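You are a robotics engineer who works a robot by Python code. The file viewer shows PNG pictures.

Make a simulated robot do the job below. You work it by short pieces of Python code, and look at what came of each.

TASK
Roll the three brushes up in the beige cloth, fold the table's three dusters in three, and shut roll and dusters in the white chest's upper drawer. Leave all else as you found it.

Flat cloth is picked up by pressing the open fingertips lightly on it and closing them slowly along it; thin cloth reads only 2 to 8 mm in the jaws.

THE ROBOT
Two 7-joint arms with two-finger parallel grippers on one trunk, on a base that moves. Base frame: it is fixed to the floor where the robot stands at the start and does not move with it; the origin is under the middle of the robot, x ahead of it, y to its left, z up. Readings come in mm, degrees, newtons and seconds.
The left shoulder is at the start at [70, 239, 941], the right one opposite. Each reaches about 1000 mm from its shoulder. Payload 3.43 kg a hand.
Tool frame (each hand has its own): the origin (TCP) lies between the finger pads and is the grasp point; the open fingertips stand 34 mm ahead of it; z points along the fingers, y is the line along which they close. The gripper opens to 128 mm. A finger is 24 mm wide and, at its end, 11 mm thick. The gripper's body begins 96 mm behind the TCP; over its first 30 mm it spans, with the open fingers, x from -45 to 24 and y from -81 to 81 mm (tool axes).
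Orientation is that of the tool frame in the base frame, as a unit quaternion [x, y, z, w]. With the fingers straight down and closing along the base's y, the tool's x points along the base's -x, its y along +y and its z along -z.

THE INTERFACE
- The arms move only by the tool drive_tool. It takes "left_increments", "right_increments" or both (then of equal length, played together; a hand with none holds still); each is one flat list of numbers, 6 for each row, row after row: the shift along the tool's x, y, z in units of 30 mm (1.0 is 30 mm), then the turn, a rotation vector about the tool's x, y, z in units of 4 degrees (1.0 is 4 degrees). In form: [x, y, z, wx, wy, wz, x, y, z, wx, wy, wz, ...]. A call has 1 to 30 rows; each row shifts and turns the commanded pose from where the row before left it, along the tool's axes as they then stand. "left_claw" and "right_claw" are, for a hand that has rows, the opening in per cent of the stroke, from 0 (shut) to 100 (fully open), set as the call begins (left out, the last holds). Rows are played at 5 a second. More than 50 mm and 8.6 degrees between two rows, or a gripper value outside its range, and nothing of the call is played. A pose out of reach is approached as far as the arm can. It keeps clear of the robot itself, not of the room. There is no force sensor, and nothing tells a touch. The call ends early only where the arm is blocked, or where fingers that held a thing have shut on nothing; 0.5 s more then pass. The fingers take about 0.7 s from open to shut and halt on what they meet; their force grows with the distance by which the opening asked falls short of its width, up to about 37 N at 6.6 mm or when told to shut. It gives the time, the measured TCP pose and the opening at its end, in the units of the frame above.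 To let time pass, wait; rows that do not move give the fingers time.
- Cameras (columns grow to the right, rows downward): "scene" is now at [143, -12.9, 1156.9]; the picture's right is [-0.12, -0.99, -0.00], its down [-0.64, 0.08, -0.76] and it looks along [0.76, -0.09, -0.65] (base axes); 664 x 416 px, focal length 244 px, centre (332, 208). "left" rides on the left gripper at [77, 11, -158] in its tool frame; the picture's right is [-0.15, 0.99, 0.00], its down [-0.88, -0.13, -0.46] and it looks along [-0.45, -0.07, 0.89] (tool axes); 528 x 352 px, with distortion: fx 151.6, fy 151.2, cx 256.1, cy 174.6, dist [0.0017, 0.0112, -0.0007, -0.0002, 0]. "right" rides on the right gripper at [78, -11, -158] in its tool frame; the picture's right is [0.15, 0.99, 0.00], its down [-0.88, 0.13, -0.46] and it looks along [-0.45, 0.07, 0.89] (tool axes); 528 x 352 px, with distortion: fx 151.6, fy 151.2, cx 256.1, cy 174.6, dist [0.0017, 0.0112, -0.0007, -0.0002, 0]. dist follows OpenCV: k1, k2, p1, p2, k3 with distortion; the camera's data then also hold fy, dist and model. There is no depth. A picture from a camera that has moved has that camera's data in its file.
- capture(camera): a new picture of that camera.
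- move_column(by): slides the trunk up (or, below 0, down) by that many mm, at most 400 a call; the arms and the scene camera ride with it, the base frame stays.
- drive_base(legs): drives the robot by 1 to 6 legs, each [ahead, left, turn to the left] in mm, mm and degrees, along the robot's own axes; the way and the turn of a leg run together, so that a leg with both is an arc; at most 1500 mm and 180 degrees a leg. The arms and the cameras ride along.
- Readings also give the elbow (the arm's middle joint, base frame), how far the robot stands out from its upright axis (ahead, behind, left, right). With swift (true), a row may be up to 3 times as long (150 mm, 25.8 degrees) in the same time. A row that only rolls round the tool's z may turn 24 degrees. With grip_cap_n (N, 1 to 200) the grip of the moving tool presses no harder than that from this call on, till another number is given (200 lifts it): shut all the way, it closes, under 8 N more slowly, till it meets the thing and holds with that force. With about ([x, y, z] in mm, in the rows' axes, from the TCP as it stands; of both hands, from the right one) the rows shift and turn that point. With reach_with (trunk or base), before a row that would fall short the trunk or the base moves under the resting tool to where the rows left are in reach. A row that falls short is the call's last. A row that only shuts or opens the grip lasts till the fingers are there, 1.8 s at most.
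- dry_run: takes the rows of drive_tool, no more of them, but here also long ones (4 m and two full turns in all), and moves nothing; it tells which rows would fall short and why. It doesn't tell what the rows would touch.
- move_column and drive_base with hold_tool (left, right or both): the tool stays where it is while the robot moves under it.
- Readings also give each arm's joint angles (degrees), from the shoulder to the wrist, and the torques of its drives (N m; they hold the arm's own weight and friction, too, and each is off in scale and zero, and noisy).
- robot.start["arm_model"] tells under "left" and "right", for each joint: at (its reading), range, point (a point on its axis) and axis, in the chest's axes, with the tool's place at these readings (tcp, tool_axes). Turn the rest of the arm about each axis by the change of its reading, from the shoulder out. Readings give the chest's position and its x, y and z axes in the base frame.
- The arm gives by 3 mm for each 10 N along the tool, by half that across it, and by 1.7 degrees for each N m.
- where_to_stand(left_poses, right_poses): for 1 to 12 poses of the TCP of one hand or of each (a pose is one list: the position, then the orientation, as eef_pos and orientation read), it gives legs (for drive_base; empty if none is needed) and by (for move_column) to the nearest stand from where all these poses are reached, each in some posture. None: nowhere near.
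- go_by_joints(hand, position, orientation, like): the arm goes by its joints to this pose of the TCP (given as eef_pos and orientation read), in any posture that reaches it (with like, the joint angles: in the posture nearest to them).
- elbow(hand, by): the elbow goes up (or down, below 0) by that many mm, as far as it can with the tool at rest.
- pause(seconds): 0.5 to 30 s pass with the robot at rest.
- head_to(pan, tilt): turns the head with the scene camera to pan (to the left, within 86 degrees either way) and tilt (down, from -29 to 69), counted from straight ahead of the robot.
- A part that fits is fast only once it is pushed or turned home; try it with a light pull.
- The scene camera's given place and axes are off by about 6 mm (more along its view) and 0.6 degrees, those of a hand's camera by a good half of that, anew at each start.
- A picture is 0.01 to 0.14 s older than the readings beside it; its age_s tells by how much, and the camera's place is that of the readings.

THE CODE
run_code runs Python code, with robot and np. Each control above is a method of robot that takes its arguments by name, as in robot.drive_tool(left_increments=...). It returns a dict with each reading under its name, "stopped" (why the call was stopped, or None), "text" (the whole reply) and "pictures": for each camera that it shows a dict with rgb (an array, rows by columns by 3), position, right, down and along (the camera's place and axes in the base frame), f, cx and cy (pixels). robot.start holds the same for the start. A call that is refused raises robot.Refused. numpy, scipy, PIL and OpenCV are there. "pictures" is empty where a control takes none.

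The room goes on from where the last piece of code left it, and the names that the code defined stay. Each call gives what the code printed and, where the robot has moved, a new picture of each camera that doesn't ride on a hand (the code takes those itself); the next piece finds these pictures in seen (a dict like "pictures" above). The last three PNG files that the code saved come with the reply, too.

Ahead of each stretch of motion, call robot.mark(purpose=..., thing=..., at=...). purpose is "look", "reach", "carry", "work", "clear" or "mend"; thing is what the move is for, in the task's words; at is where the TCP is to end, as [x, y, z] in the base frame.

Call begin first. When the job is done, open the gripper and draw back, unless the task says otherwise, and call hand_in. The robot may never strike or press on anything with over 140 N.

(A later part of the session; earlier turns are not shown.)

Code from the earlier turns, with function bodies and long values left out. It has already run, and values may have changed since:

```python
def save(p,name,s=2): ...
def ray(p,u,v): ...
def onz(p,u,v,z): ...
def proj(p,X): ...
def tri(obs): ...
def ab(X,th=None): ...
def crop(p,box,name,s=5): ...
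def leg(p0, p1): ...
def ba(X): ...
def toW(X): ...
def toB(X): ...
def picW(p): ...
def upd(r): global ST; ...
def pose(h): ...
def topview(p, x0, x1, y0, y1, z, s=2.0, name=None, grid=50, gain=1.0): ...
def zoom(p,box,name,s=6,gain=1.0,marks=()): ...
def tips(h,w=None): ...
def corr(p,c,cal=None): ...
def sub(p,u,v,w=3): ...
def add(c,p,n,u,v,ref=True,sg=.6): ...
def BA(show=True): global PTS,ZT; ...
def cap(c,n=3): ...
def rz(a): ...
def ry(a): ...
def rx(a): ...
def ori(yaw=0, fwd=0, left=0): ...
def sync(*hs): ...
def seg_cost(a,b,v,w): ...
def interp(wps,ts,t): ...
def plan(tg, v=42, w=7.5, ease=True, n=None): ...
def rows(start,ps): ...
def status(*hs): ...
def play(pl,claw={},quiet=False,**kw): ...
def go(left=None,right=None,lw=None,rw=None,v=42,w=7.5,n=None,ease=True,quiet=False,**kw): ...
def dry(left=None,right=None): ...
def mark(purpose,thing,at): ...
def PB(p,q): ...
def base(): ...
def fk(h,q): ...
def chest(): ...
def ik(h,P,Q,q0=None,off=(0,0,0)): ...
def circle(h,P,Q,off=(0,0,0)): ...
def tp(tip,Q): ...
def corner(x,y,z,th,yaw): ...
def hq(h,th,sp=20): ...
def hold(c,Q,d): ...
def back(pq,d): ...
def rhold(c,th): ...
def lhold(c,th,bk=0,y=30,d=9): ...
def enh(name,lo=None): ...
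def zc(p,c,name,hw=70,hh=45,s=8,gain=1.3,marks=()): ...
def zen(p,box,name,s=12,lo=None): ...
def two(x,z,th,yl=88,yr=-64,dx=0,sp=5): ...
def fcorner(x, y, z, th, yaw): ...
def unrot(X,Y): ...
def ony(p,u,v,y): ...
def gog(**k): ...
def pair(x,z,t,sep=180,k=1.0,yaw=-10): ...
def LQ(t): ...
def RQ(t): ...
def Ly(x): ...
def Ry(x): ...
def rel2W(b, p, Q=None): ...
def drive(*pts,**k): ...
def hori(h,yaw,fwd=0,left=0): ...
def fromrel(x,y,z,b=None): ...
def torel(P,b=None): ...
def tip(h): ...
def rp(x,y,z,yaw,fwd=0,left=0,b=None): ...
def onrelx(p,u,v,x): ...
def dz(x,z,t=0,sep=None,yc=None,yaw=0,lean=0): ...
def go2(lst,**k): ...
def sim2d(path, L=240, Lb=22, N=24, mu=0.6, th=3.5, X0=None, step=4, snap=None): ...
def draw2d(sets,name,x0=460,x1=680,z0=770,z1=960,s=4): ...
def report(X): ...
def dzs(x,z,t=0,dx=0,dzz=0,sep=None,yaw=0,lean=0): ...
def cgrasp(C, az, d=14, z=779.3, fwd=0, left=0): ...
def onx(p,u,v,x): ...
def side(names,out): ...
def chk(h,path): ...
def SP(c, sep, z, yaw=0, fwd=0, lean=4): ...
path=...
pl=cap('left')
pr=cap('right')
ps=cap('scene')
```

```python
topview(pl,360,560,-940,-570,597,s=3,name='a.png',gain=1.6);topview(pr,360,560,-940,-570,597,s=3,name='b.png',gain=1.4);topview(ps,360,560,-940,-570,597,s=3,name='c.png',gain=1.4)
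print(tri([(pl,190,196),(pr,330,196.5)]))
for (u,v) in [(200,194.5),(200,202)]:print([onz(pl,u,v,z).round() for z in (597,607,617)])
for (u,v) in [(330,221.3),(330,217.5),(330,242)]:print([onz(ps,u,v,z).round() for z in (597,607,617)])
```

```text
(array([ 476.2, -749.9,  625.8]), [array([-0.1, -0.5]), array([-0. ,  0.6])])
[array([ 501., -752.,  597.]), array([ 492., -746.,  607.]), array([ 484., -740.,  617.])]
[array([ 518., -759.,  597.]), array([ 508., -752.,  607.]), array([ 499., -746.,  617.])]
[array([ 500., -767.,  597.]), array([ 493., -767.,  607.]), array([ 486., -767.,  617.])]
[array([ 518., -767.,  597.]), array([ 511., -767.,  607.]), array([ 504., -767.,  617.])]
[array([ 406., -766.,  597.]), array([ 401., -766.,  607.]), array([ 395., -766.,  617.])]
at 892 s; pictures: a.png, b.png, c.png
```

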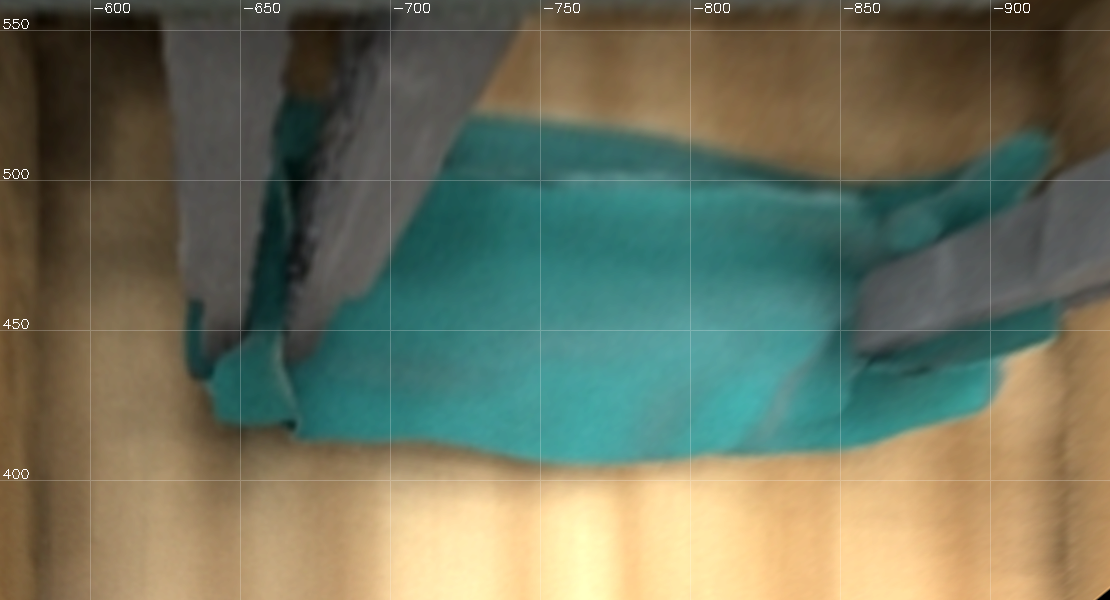

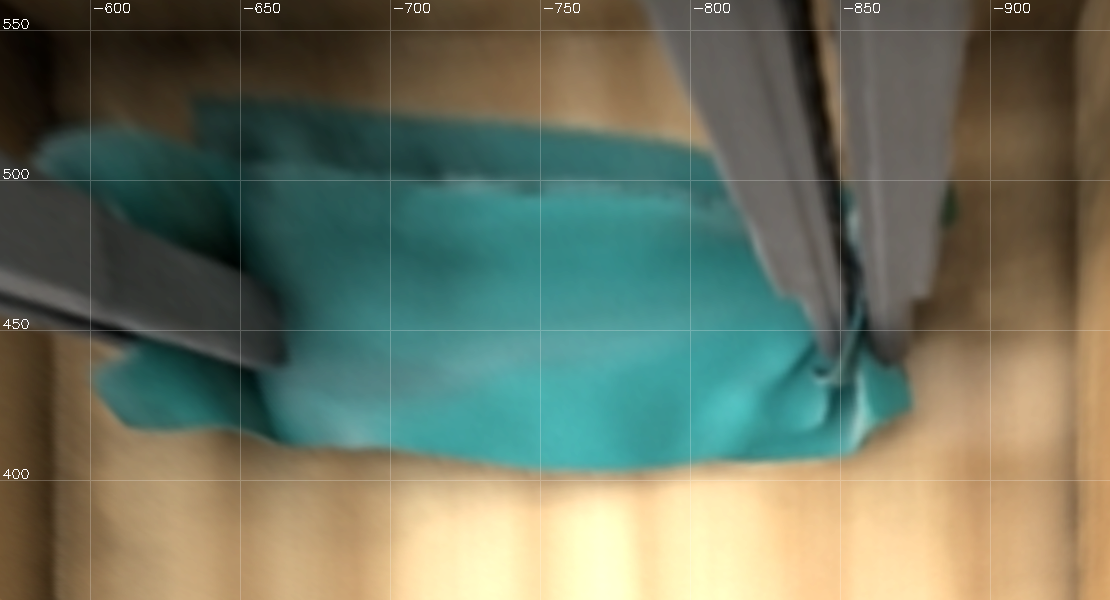

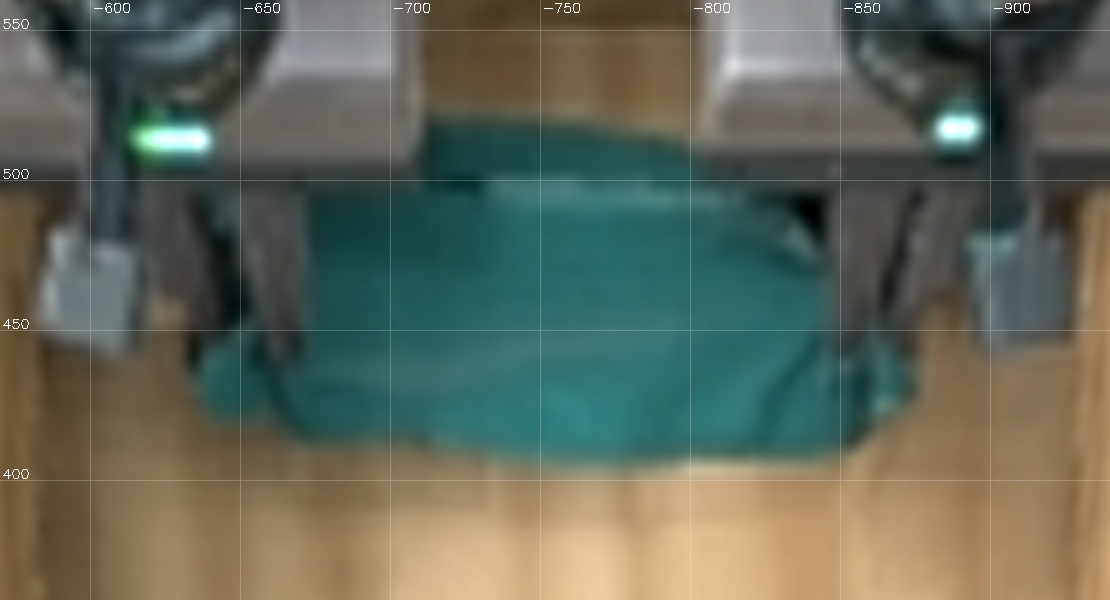

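```python
go(left=[tp([469,-655,606],ori(-3,16,0))],right=[tp([457,-859,605],ori(-3,13,0))],n=5)
mark('clear','teal duster',[440,-630,760])
gog(left=[tp([470,-630,605.5],ori(-3,16,4))],right=[tp([456,-884,605],ori(-3,13,-4))],lw=54,rw=54,n=5,ease=False,grip_cap_n=30)
pl=cap('left');pr=cap('right');ps=cap('scene')
topview(pl,360,560,-940,-570,600,s=3,name='a.png',gain=1.6);topview(pr,360,560,-940,-570,600,s=3,name='b.png',gain=1.4)
```

```text
left P [ 459.6 -655.2  639. ] err [-0.  -0.2  0.3] ang 0.2 w 11.7 q [  75   18 -123   83   56  -49   84] elb [ 286. -414. 1083.]
right P [ 449.3 -859.5  638.7] err [-0.1 -0.5  0.6] ang 0.3 w 4.3 q [ 61  22 -98  82  51 -64  75] elb [  243. -1132.  1008.]
left P [ 460.  -633.   638.5] err [-0.6 -0.6  0.4] ang 0.3 w 54.1 q [  76   18 -125   83   56  -52   85] elb [ 289. -414. 1088.]
right P [ 448.4 -881.9  638.2] err [ 0.  -0.2  0.2] ang 0.3 w 53.9 q [  62   22 -100   82   50  -66   76] elb [  245. -1134.  1014.]
at 896 s; pictures: scene, a.png, b.png
```

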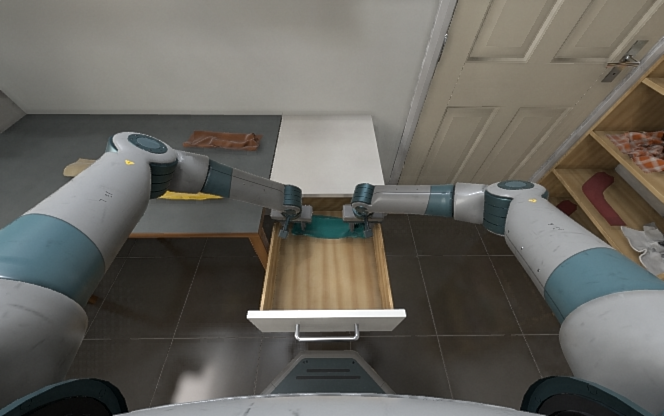

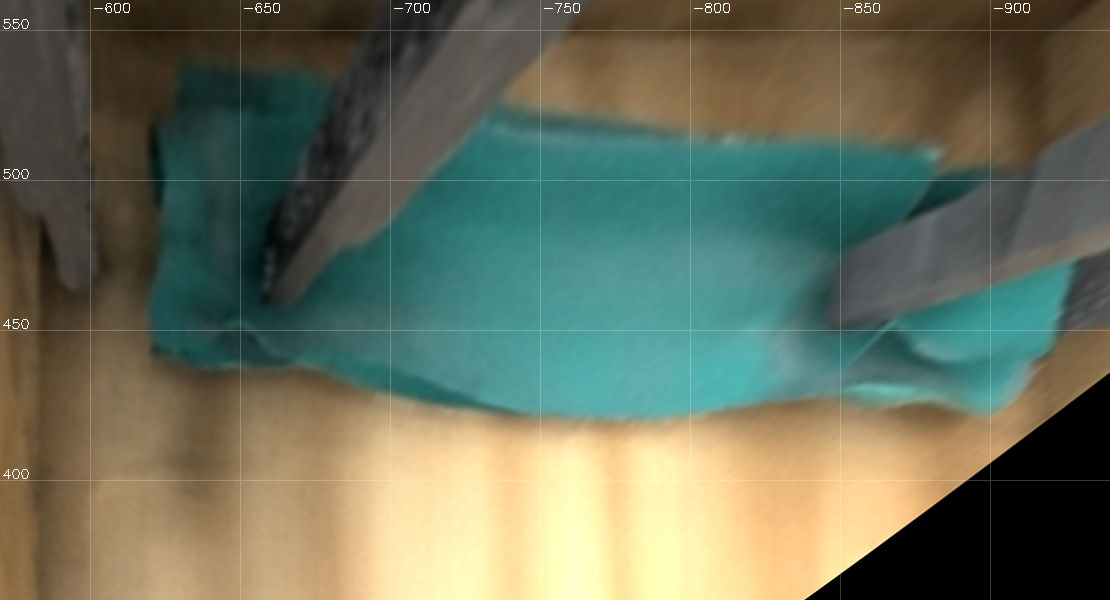

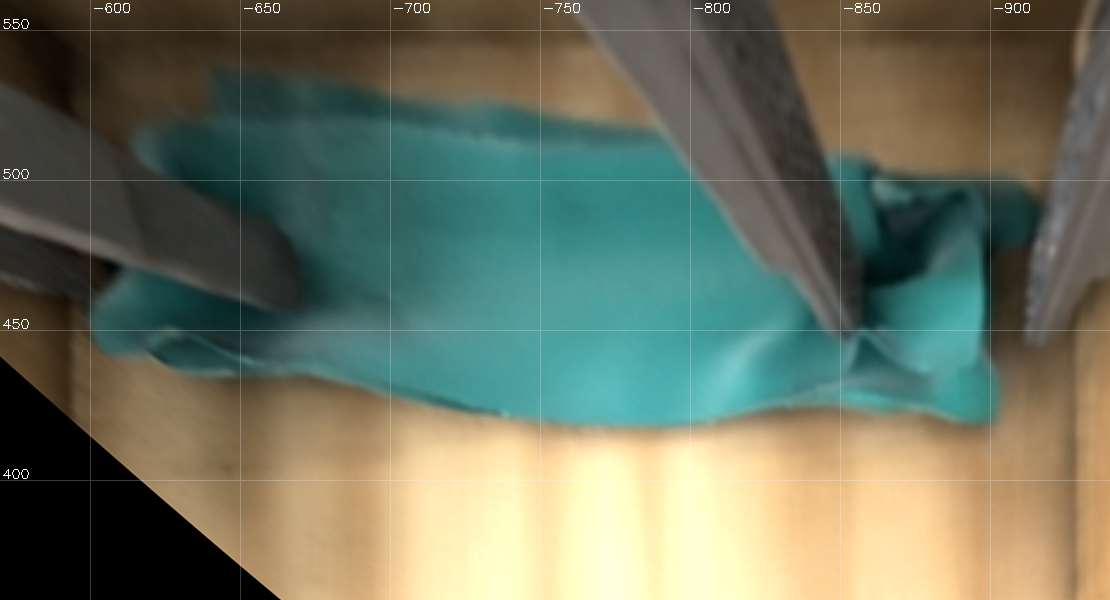

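```python
zc(pl,[470,-635,600],'a.png',hw=45,hh=35,s=8,gain=2);zc(pr,[456,-880,600],'b.png',hw=45,hh=35,s=8,gain=1.6);side(['a.png','b.png'],'ab.png')
zc(pr,[470,-635,605],'a.png',hw=45,hh=35,s=8,gain=2);zc(pl,[456,-880,605],'b.png',hw=45,hh=35,s=8,gain=1.6);side(['a.png','b.png'],'cd.png');zc(ps,[460,-756,610],'c.png',hw=50,hh=25,s=12,gain=1.6)
```

```text
at 896 s; pictures: ab.png, cd.png, c.png
```

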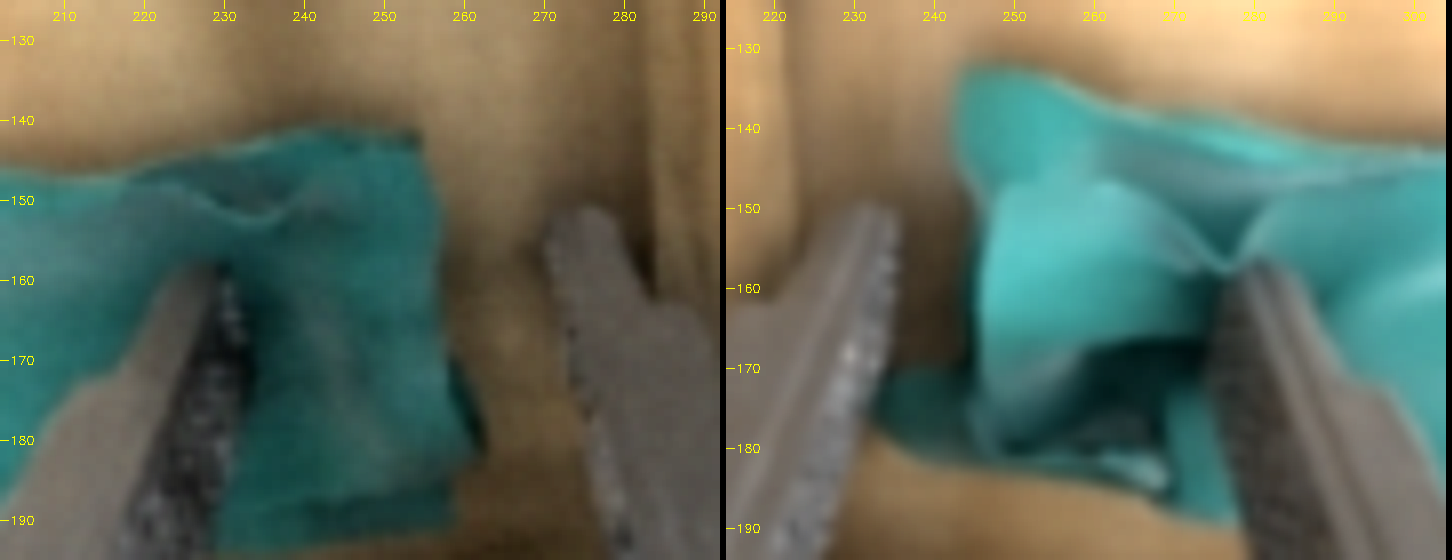

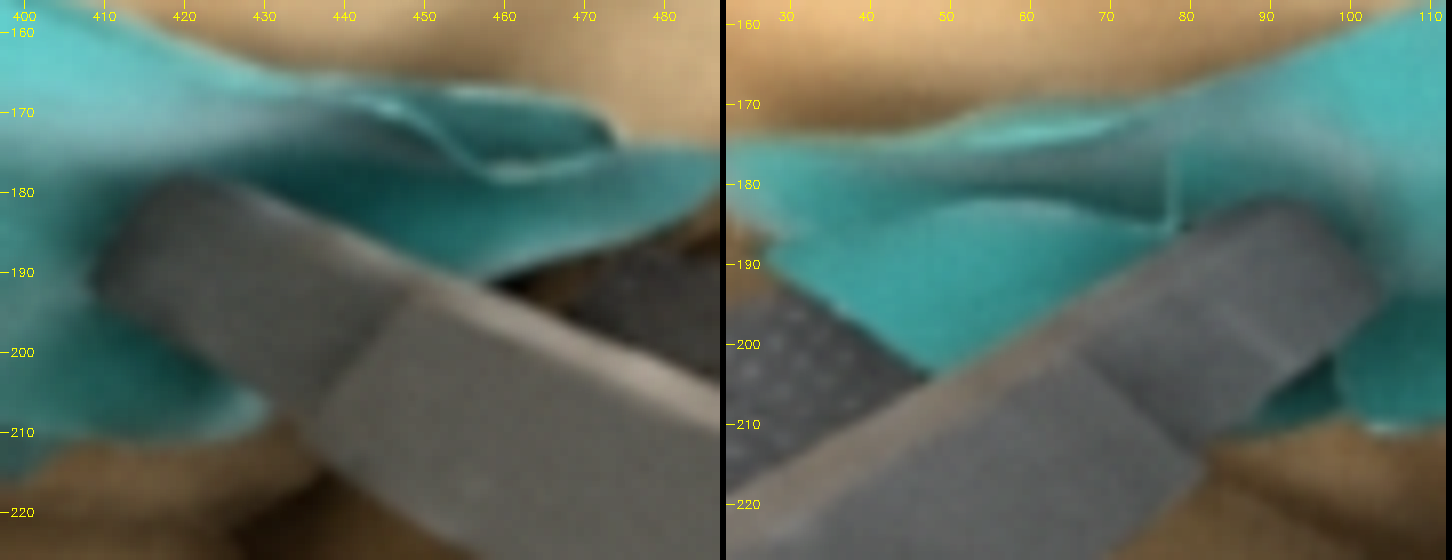

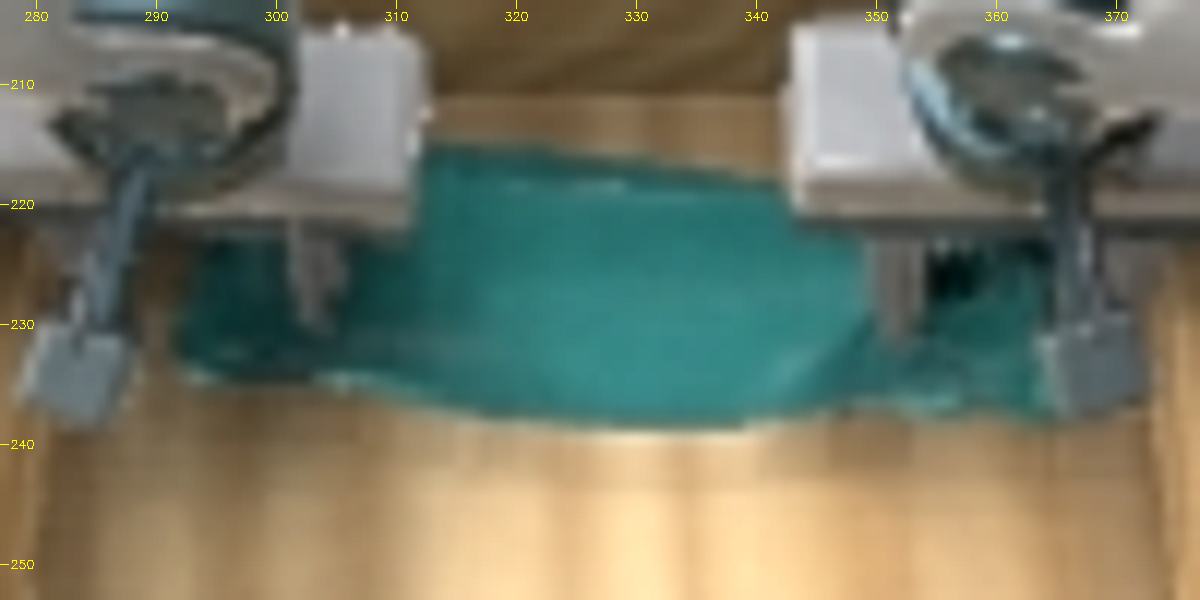

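```python
go(left=[tp([466,-626,622],ori(-3,16,4)),tp([425,-636,730],ori(0,10,1))],right=[tp([452,-888,622],ori(-3,13,-4)),tp([420,-880,730],ori(0,9,-1))],v=30,quiet=True)
pl=cap('left');pr=cap('right');ps=cap('scene')
topview(pl,360,560,-940,-570,602,s=3,name='a.png',gain=1.6);topview(pr,360,560,-940,-570,602,s=3,name='b.png',gain=1.4);zc(ps,[460,-756,610],'c.png',hw=50,hh=25,s=12,gain=1.6)
```

```text
at 897 s; pictures: scene, a.png, b.png, c.png
```

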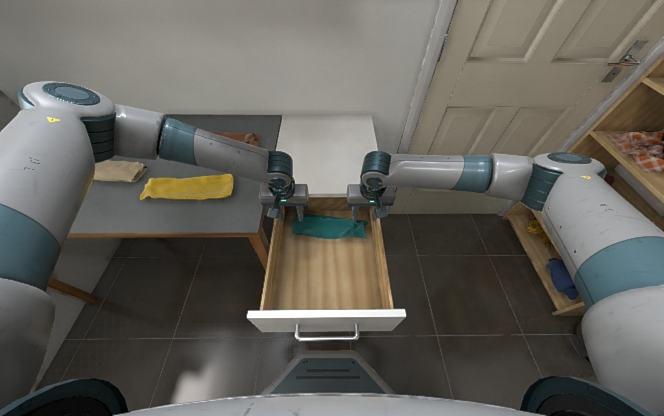

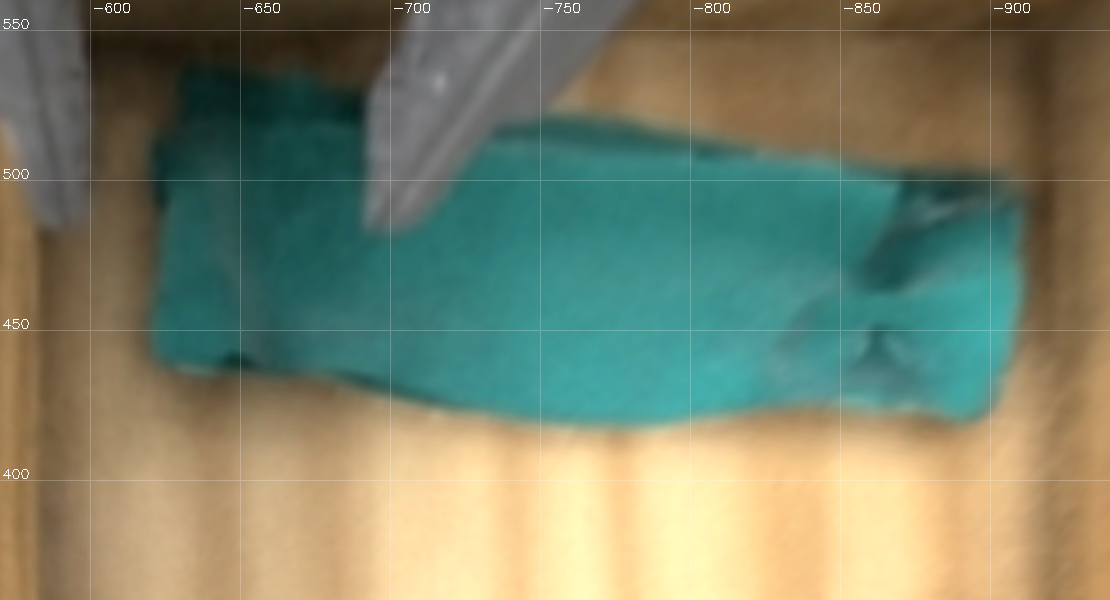

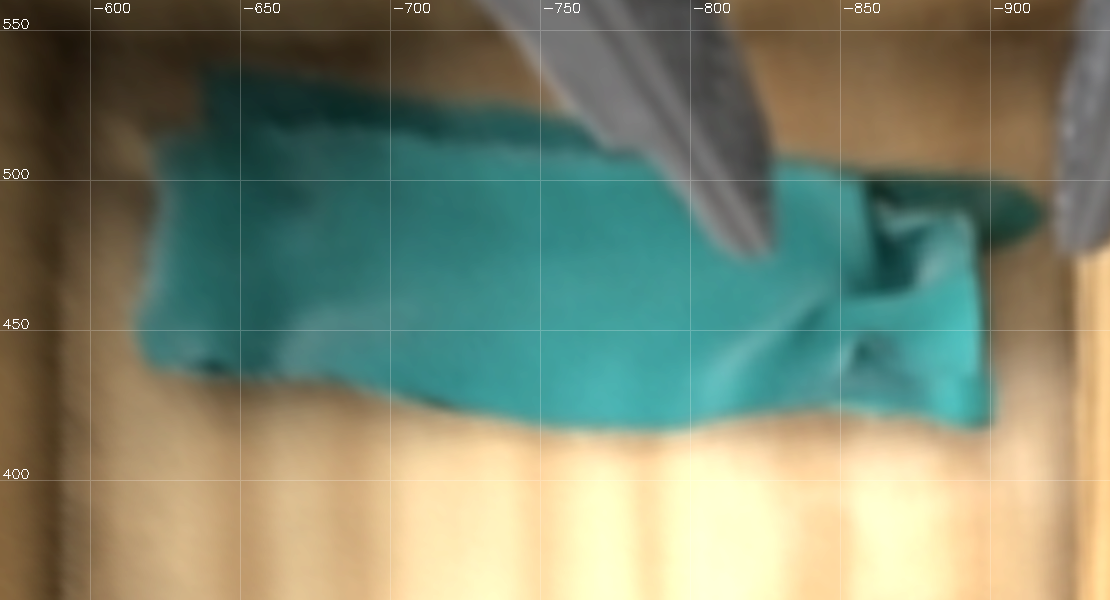

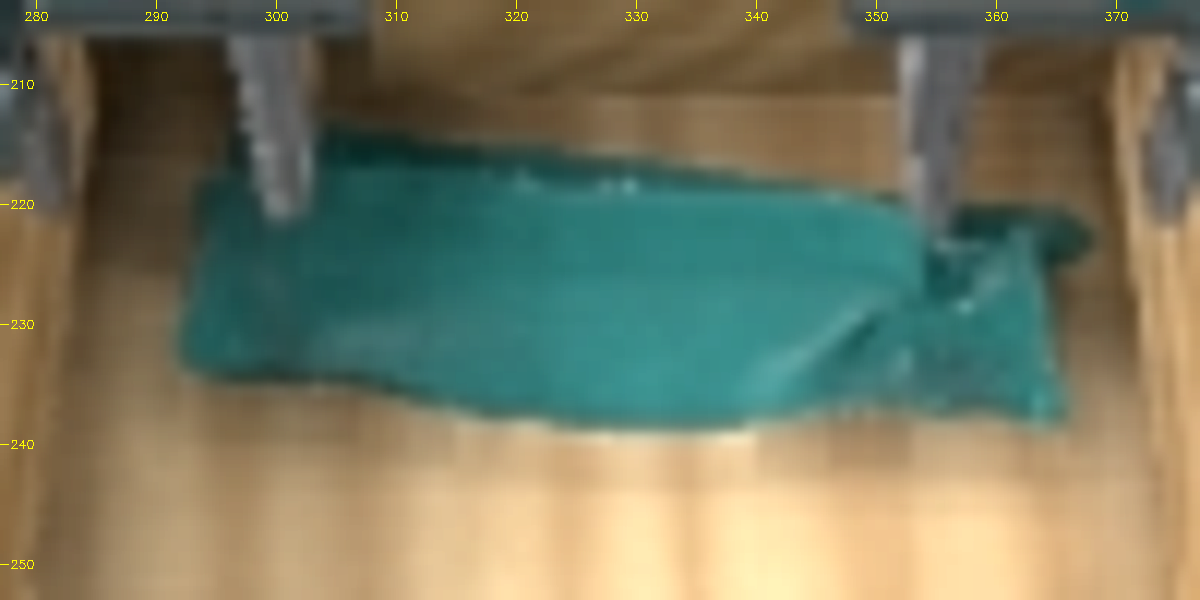

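```python
mark('reach','yellow duster',[505,-175,900])
go(left=[rp(610,122,815,0,4,-2),rp(735,122,865,0,0,-4)],right=[rp(610,-122,815,0,4,2),rp(735,-122,865,0,0,4)],lw=62,rw=62,grip_cap_n=200)
drive([-232,-297,0])
pl=cap('left');pr=cap('right');ps=cap('scene');status()
topview(pl,420,620,-300,-100,780,s=3,name='a.png',gain=1.2);topview(pr,420,620,-500,-300,780,s=3,name='b.png',gain=1.0)
side(['a.png','b.png'],'ab.png');topview(ps,420,620,-500,-100,780,s=3,name='c.png',gain=1.0);
```

```text
left P [ 555.  -638.5  899.3] err [-0.9 -0.1  0.4] ang 0.1 w 62.1 q [  93   20 -109   69  102  -72   46] elb [ 304. -404. 1223.]
right P [ 553.5 -887.5  899.1] err [-0.7 -0.3  0.2] ang 0.3 w 61.8 q [ 82  22 -87  69  86 -84  47] elb [  294. -1127.  1158.]
base [-236.7 -292.9    0.3] None
left P [ 499.4 -164.5  899.2] err [0. 0. 0.] ang 0.0 w 62.1 q [  93   20 -109   69  102  -71   46] elb [ 246.   65. 1223.]
right P [ 500.3 -413.1  899.6] err [0. 0. 0.] ang 0.0 w 61.8 q [ 82  22 -87  69  86 -84  47] elb [ 243. -658. 1158.]
at 902 s; pictures: scene, ab.png, c.png
```

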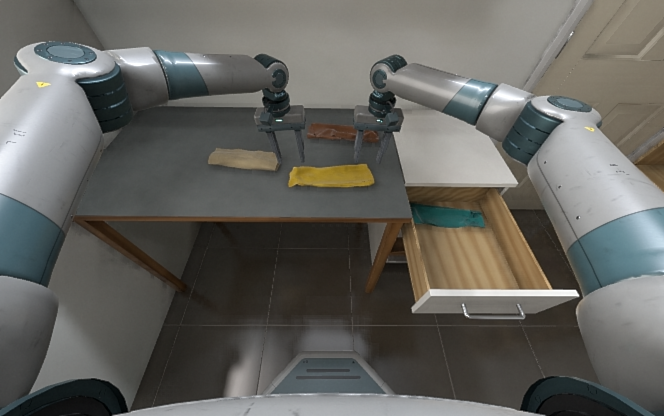

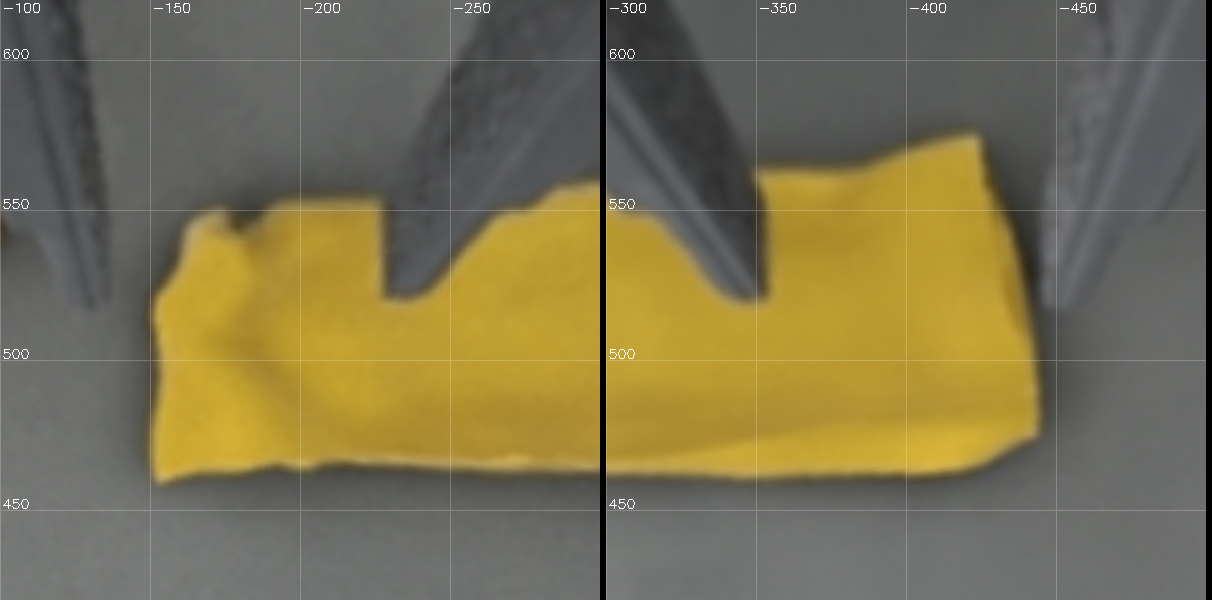

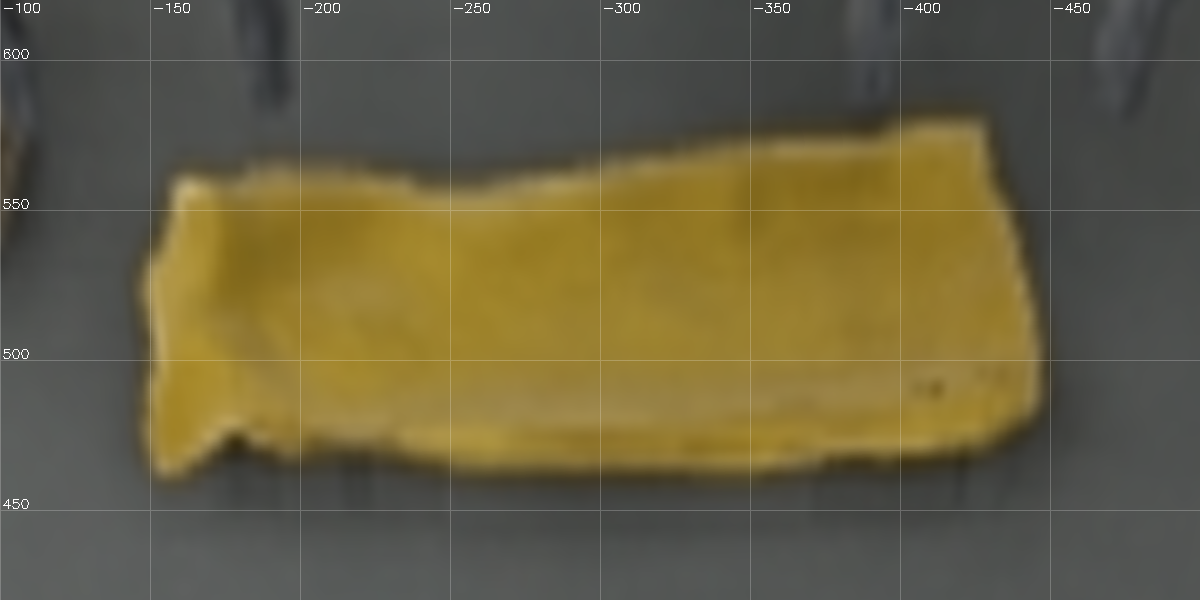

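```python
cY=(511,-296);yY=3
mark('reach','yellow duster',[505,-175,815])
go2([SP(cY,243,802,yY)],v=35,quiet=True)
go2([SP(cY,243,780.4,yY)],n=4)
print(tip('left'),tip('right'))
pl=cap('left');pr=cap('right')
zc(pl,[505,-175,780],'a.png',hw=70,hh=45,s=5,gain=1.1);zc(pr,[518,-417,780],'b.png',hw=70,hh=45,s=5,gain=1.1);side(['a.png','b.png'],'ab.png')
```

```text
left P [ 504.6 -173.7  817.4] err [ 0.1 -1.4  3.1] ang 0.2 w 62.2 q [  86   17 -110   62   99  -66   47] elb [ 251.   42. 1172.]
right P [ 517.8 -422.9  816.3] err [ 0.4 -3.2  2. ] ang 0.3 w 61.8 q [ 76  18 -88  58  83 -79  38] elb [ 242. -633. 1112.]
[ 504.8 -176.   783.5] [ 517.8 -420.5  782.4]
at 905 s; pictures: scene, ab.png
```

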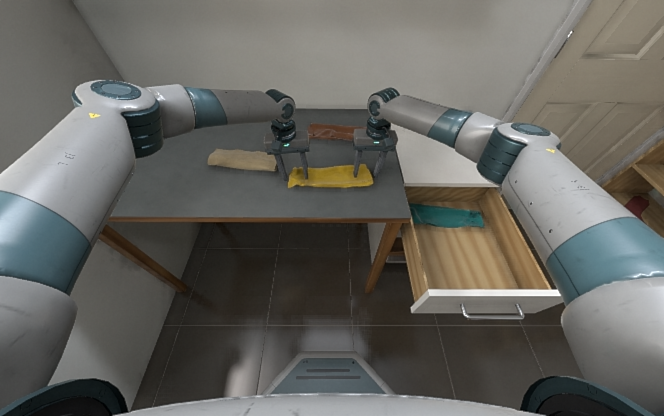

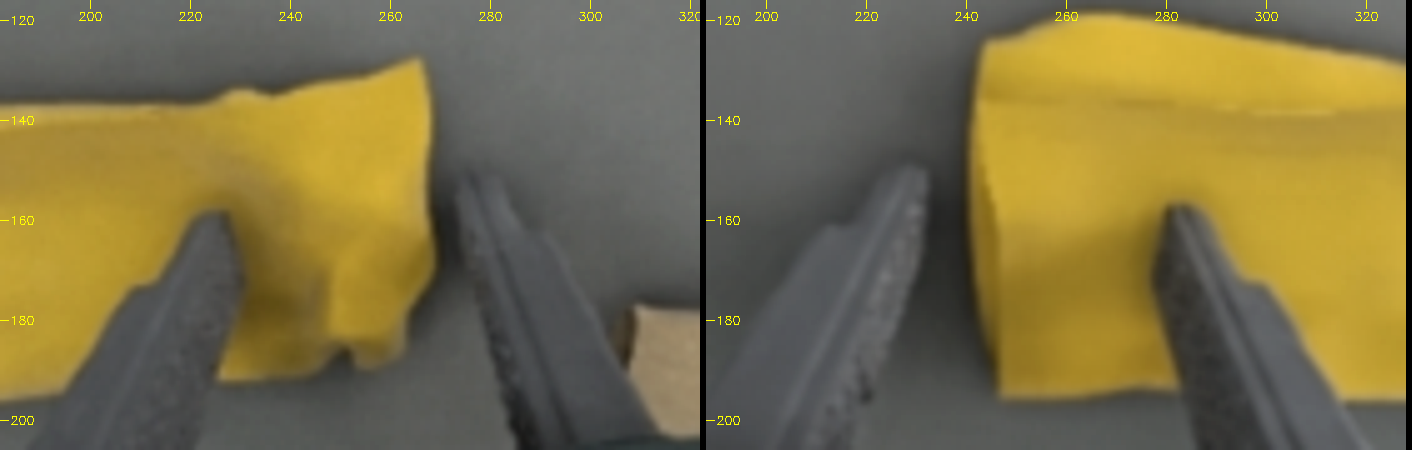

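```python
mark('work','yellow duster',[506,-197,815])
go2([SP(cY,216,780.2,yY)],lw=34,rw=34,n=3,grip_cap_n=20)
gog(left=[SP(cY,196,780.0,yY)[0]],right=[SP(cY,196,780.0,yY)[1]],lw=0,rw=0,n=5,ease=False,grip_cap_n=10)
gog(left=[SP(cY,196,783,yY)[0]],right=[SP(cY,196,783,yY)[1]],n=4,ease=False)
pl=cap('left');pr=cap('right')
zc(pl,[506,-197,780],'a.png',hw=70,hh=45,s=5,gain=1.1);zc(pr,[517,-394,780],'b.png',hw=70,hh=45,s=5,gain=1.1);side(['a.png','b.png'],'ab.png')
```

```text
left P [ 505.5 -186.6  816.3] err [ 0.2 -0.8  2.2] ang 0.8 w 40.0 q [  86   15 -110   61   99  -67   47] elb [ 253.   28. 1169.]
right P [ 517.  -410.   815.1] err [ 0.2 -3.8  1. ] ang 0.7 w 34.4 q [ 76  16 -88  57  82 -79  38] elb [ 244. -620. 1111.]
left P [ 505.8 -198.3  816.3] err [ 0.1 -2.5  2.4] ang 0.3 w 11.5 q [  86   14 -110   60   99  -67   48] elb [ 254.   22. 1167.]
right P [ 516.  -398.1  815.7] err [-0.2 -1.9  1.8] ang 0.1 w 13.3 q [ 76  15 -87  57  82 -79  39] elb [ 246. -614. 1110.]
left P [ 505.9 -197.9  816.8] err [ 0.1 -2.2 -0.1] ang 0.1 w 5.2 q [  86   14 -109   60   99  -67   47] elb [ 254.   22. 1167.]
right P [ 515.7 -397.8  816.2] err [-0.5 -1.6 -0.7] ang 0.2 w 12.0 q [ 76  16 -87  57  82 -79  39] elb [ 246. -615. 1110.]
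at 910 s; pictures: scene, ab.png
```

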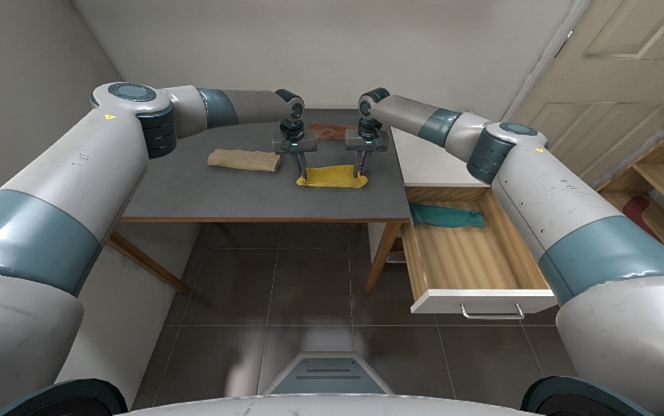

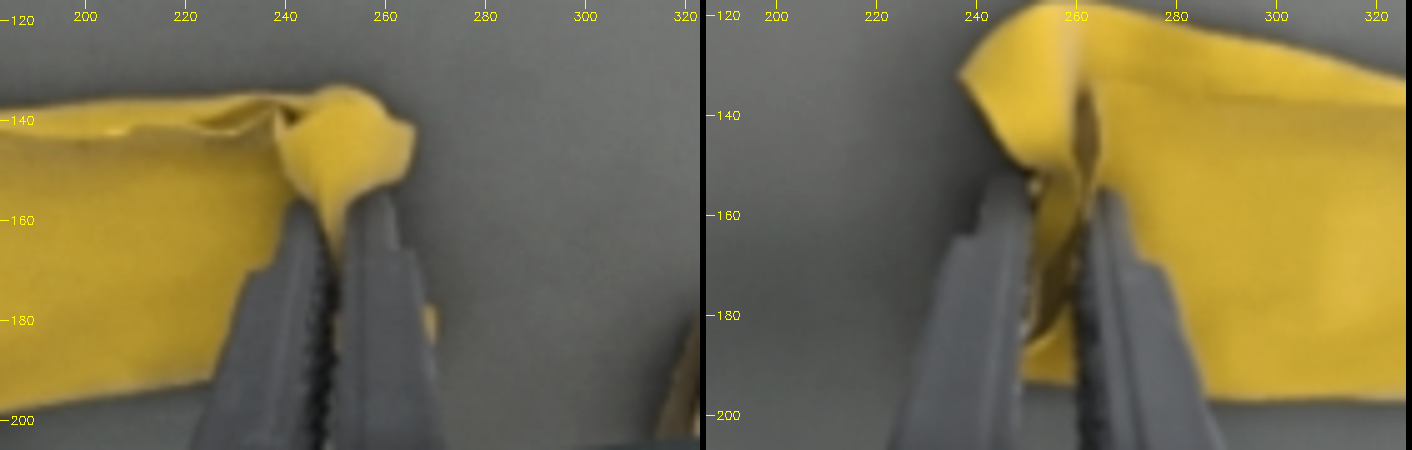

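```python
mark('carry','yellow duster',[360,-656,636])
gog(left=[SP(cY,197,792,yY)[0],SP((500,-298),200,850,1)[0]],right=[SP(cY,197,792,yY)[1],SP((500,-298),200,850,1)[1]],n=8,grip_cap_n=12)
pl=cap('left');pr=cap('right');ps=cap('scene')
zc(pl,[500,-240,840],'a.png',hw=100,hh=60,s=4,gain=1.1);zc(pr,[500,-360,840],'b.png',hw=100,hh=60,s=4,gain=1.1);side(['a.png','b.png'],'ab.png');zc(ps,[500,-298,830],'c.png',hw=60,hh=35,s=10)
```

```text
left P [ 497.9 -199.   883.6] err [-0.3 -3.4 -0.3] ang 0.4 w 5.2 q [  91   17 -108   67  101  -71   49] elb [ 252.   43. 1211.]
right P [ 502.1 -402.5  883.4] err [ 0.3 -2.1 -0.5] ang 0.5 w 3.8 q [ 81  20 -87  67  85 -83  46] elb [ 246. -646. 1147.]
at 912 s; pictures: scene, ab.png, c.png
```

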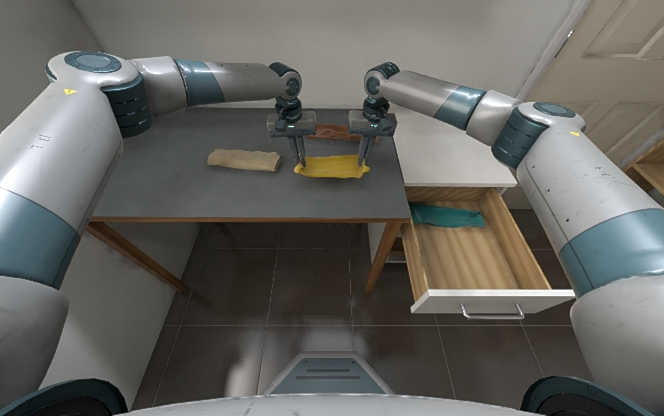

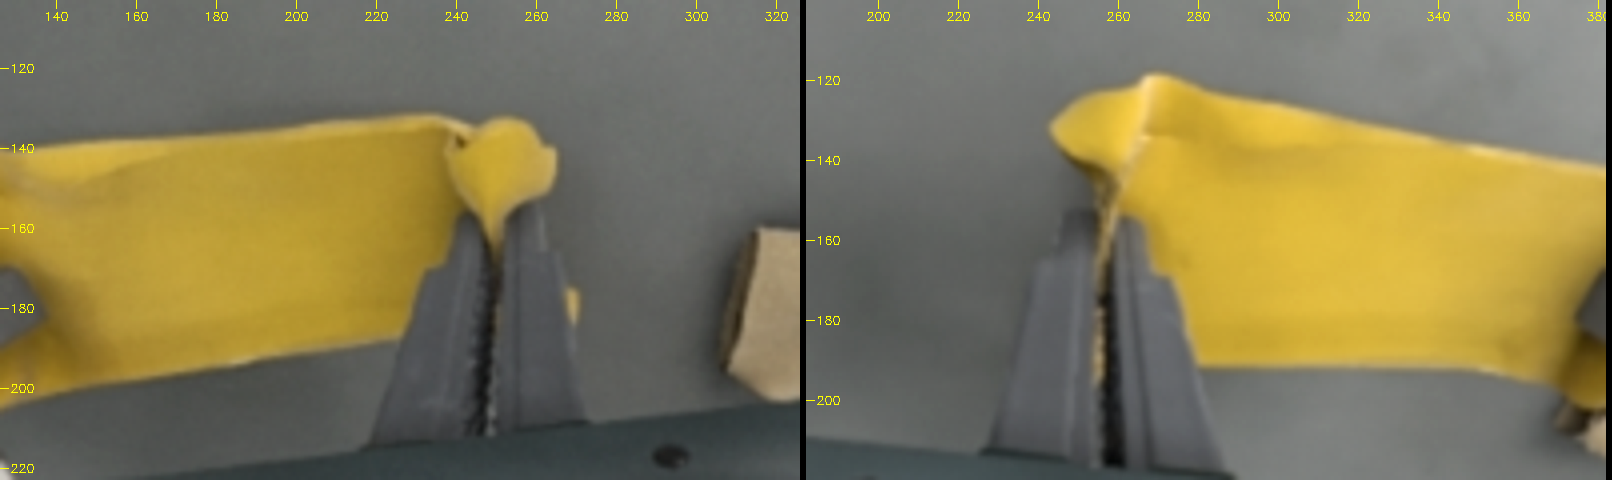

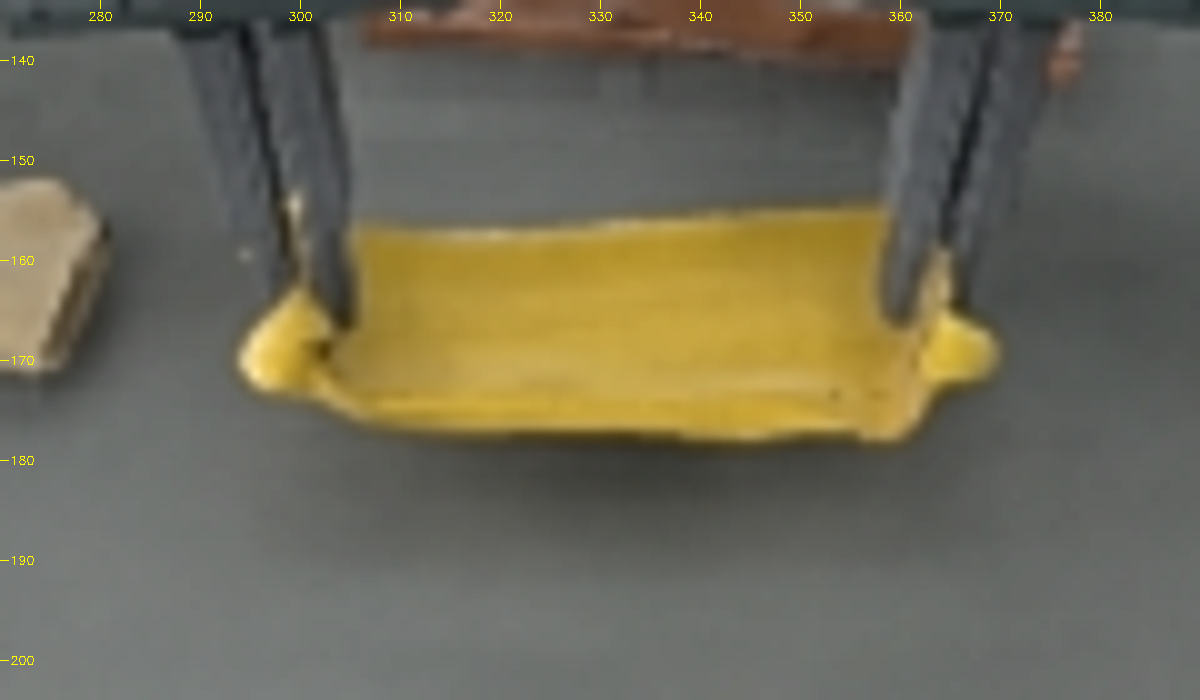

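```python
drive([-236,-755,0])
robot.pause(seconds=0.5) if False else None
status()
print(np.linalg.norm(tip('left')-tip('right')))
go2([SP((420,-757),200,835,0,0,2),SP((385,-757),200,700,0,0,0)],v=36)
pl=cap('left');pr=cap('right');ps=cap('scene')
zc(pl,[385,-720,690],'a.png',hw=110,hh=65,s=4,gain=1.1);zc(pr,[385,-790,690],'b.png',hw=110,hh=65,s=4,gain=1.1);side(['a.png','b.png'],'ab.png');zc(ps,[400,-756,660],'c.png',hw=70,hh=45,s=8)
```

```text
base [-237.6 -752.5    0. ] None
left P [ 499.1 -660.6  883.8] err [0. 0. 0.] ang 0.0 w 5.2 q [  91   17 -108   67  101  -71   49] elb [ 255. -418. 1211.]
right P [ 502.6 -864.2  883.7] err [0. 0. 0.] ang 0.0 w 3.8 q [ 81  20 -87  67  85 -83  46] elb [  245. -1106.  1147.]
198.36931426512348
left P [ 385.1 -657.6  734.9] err [ 0.1 -0.6  0.9] ang 0.2 w 5.2 q [  83   19 -117   85   85  -60   69] elb [ 244. -398. 1144.]
right P [ 384.8 -855.6  734.6] err [-0.2  1.4  0.6] ang 0.6 w 3.8 q [ 69  24 -95  86  72 -75  64] elb [  213. -1138.  1066.]
at 917 s; pictures: scene, ab.png, c.png
```

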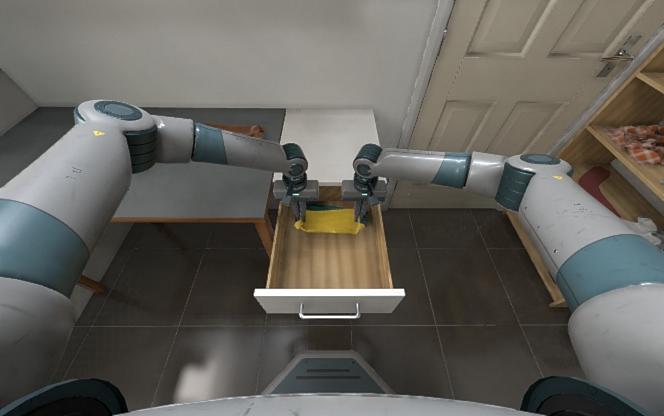

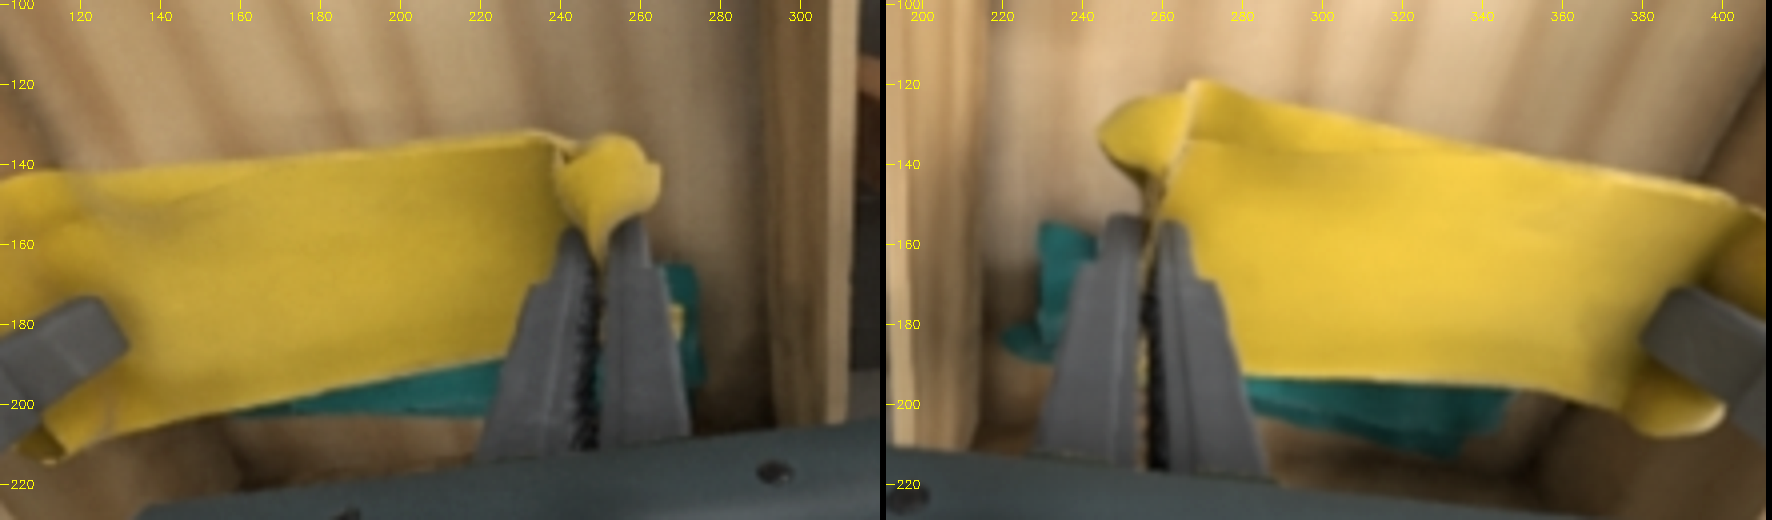

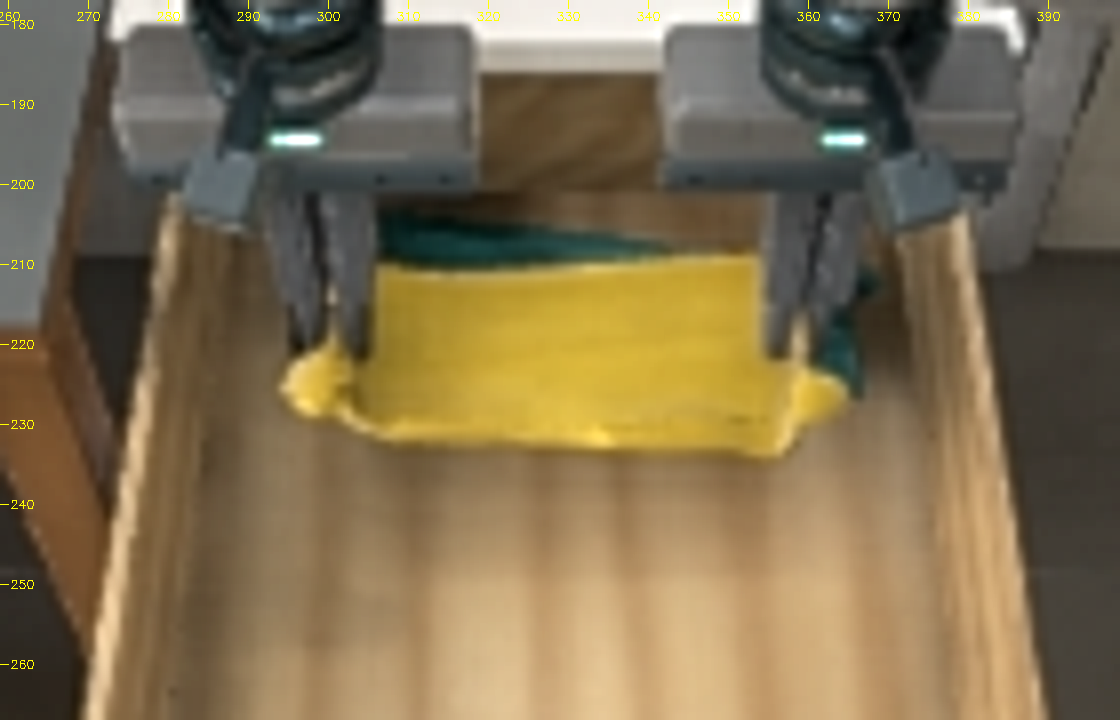

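```python
mark('carry','yellow duster',[366,-657,637])
go2([SP((383,-757),200,635,0,0,0),SP((366,-757),200,603,0,0,0)],v=22)
mark('clear','yellow duster',[366,-630,760])
gog(left=[tp([366,-631,603.5],ori(0,0,4))],right=[tp([366,-883,603.5],ori(0,0,-4))],lw=54,rw=54,n=5,ease=False,grip_cap_n=30)
pl=cap('left');pr=cap('right');ps=cap('scene')
topview(pl,280,480,-940,-570,602,s=3,name='a.png',gain=1.2);topview(pr,280,480,-940,-570,602,s=3,name='b.png',gain=1.1);zc(ps,[390,-756,610],'c.png',hw=55,hh=30,s=11,gain=1.3)
```

```text
left P [ 366.1 -657.5  638.1] err [ 0.1 -0.5  1.1] ang 0.2 w 5.2 q [  74   16 -120   78   80  -54   69] elb [ 234. -418. 1080.]
right P [ 366.2 -855.7  638.2] err [0.2 1.3 1.2] ang 0.5 w 3.8 q [ 62  22 -97  78  66 -68  63] elb [  194. -1119.  1012.]
left P [ 366.4 -633.4  637.2] err [ 0.4 -0.1 -0.2] ang 0.2 w 54.0 q [  74   17 -121   78   78  -56   70] elb [ 233. -415. 1083.]
right P [ 366.3 -880.5  637.4] err [ 0.3  0.1 -0. ] ang 0.1 w 53.5 q [ 63  22 -99  78  65 -71  64] elb [  197. -1123.  1018.]
at 921 s; pictures: scene, a.png, b.png, c.png
```

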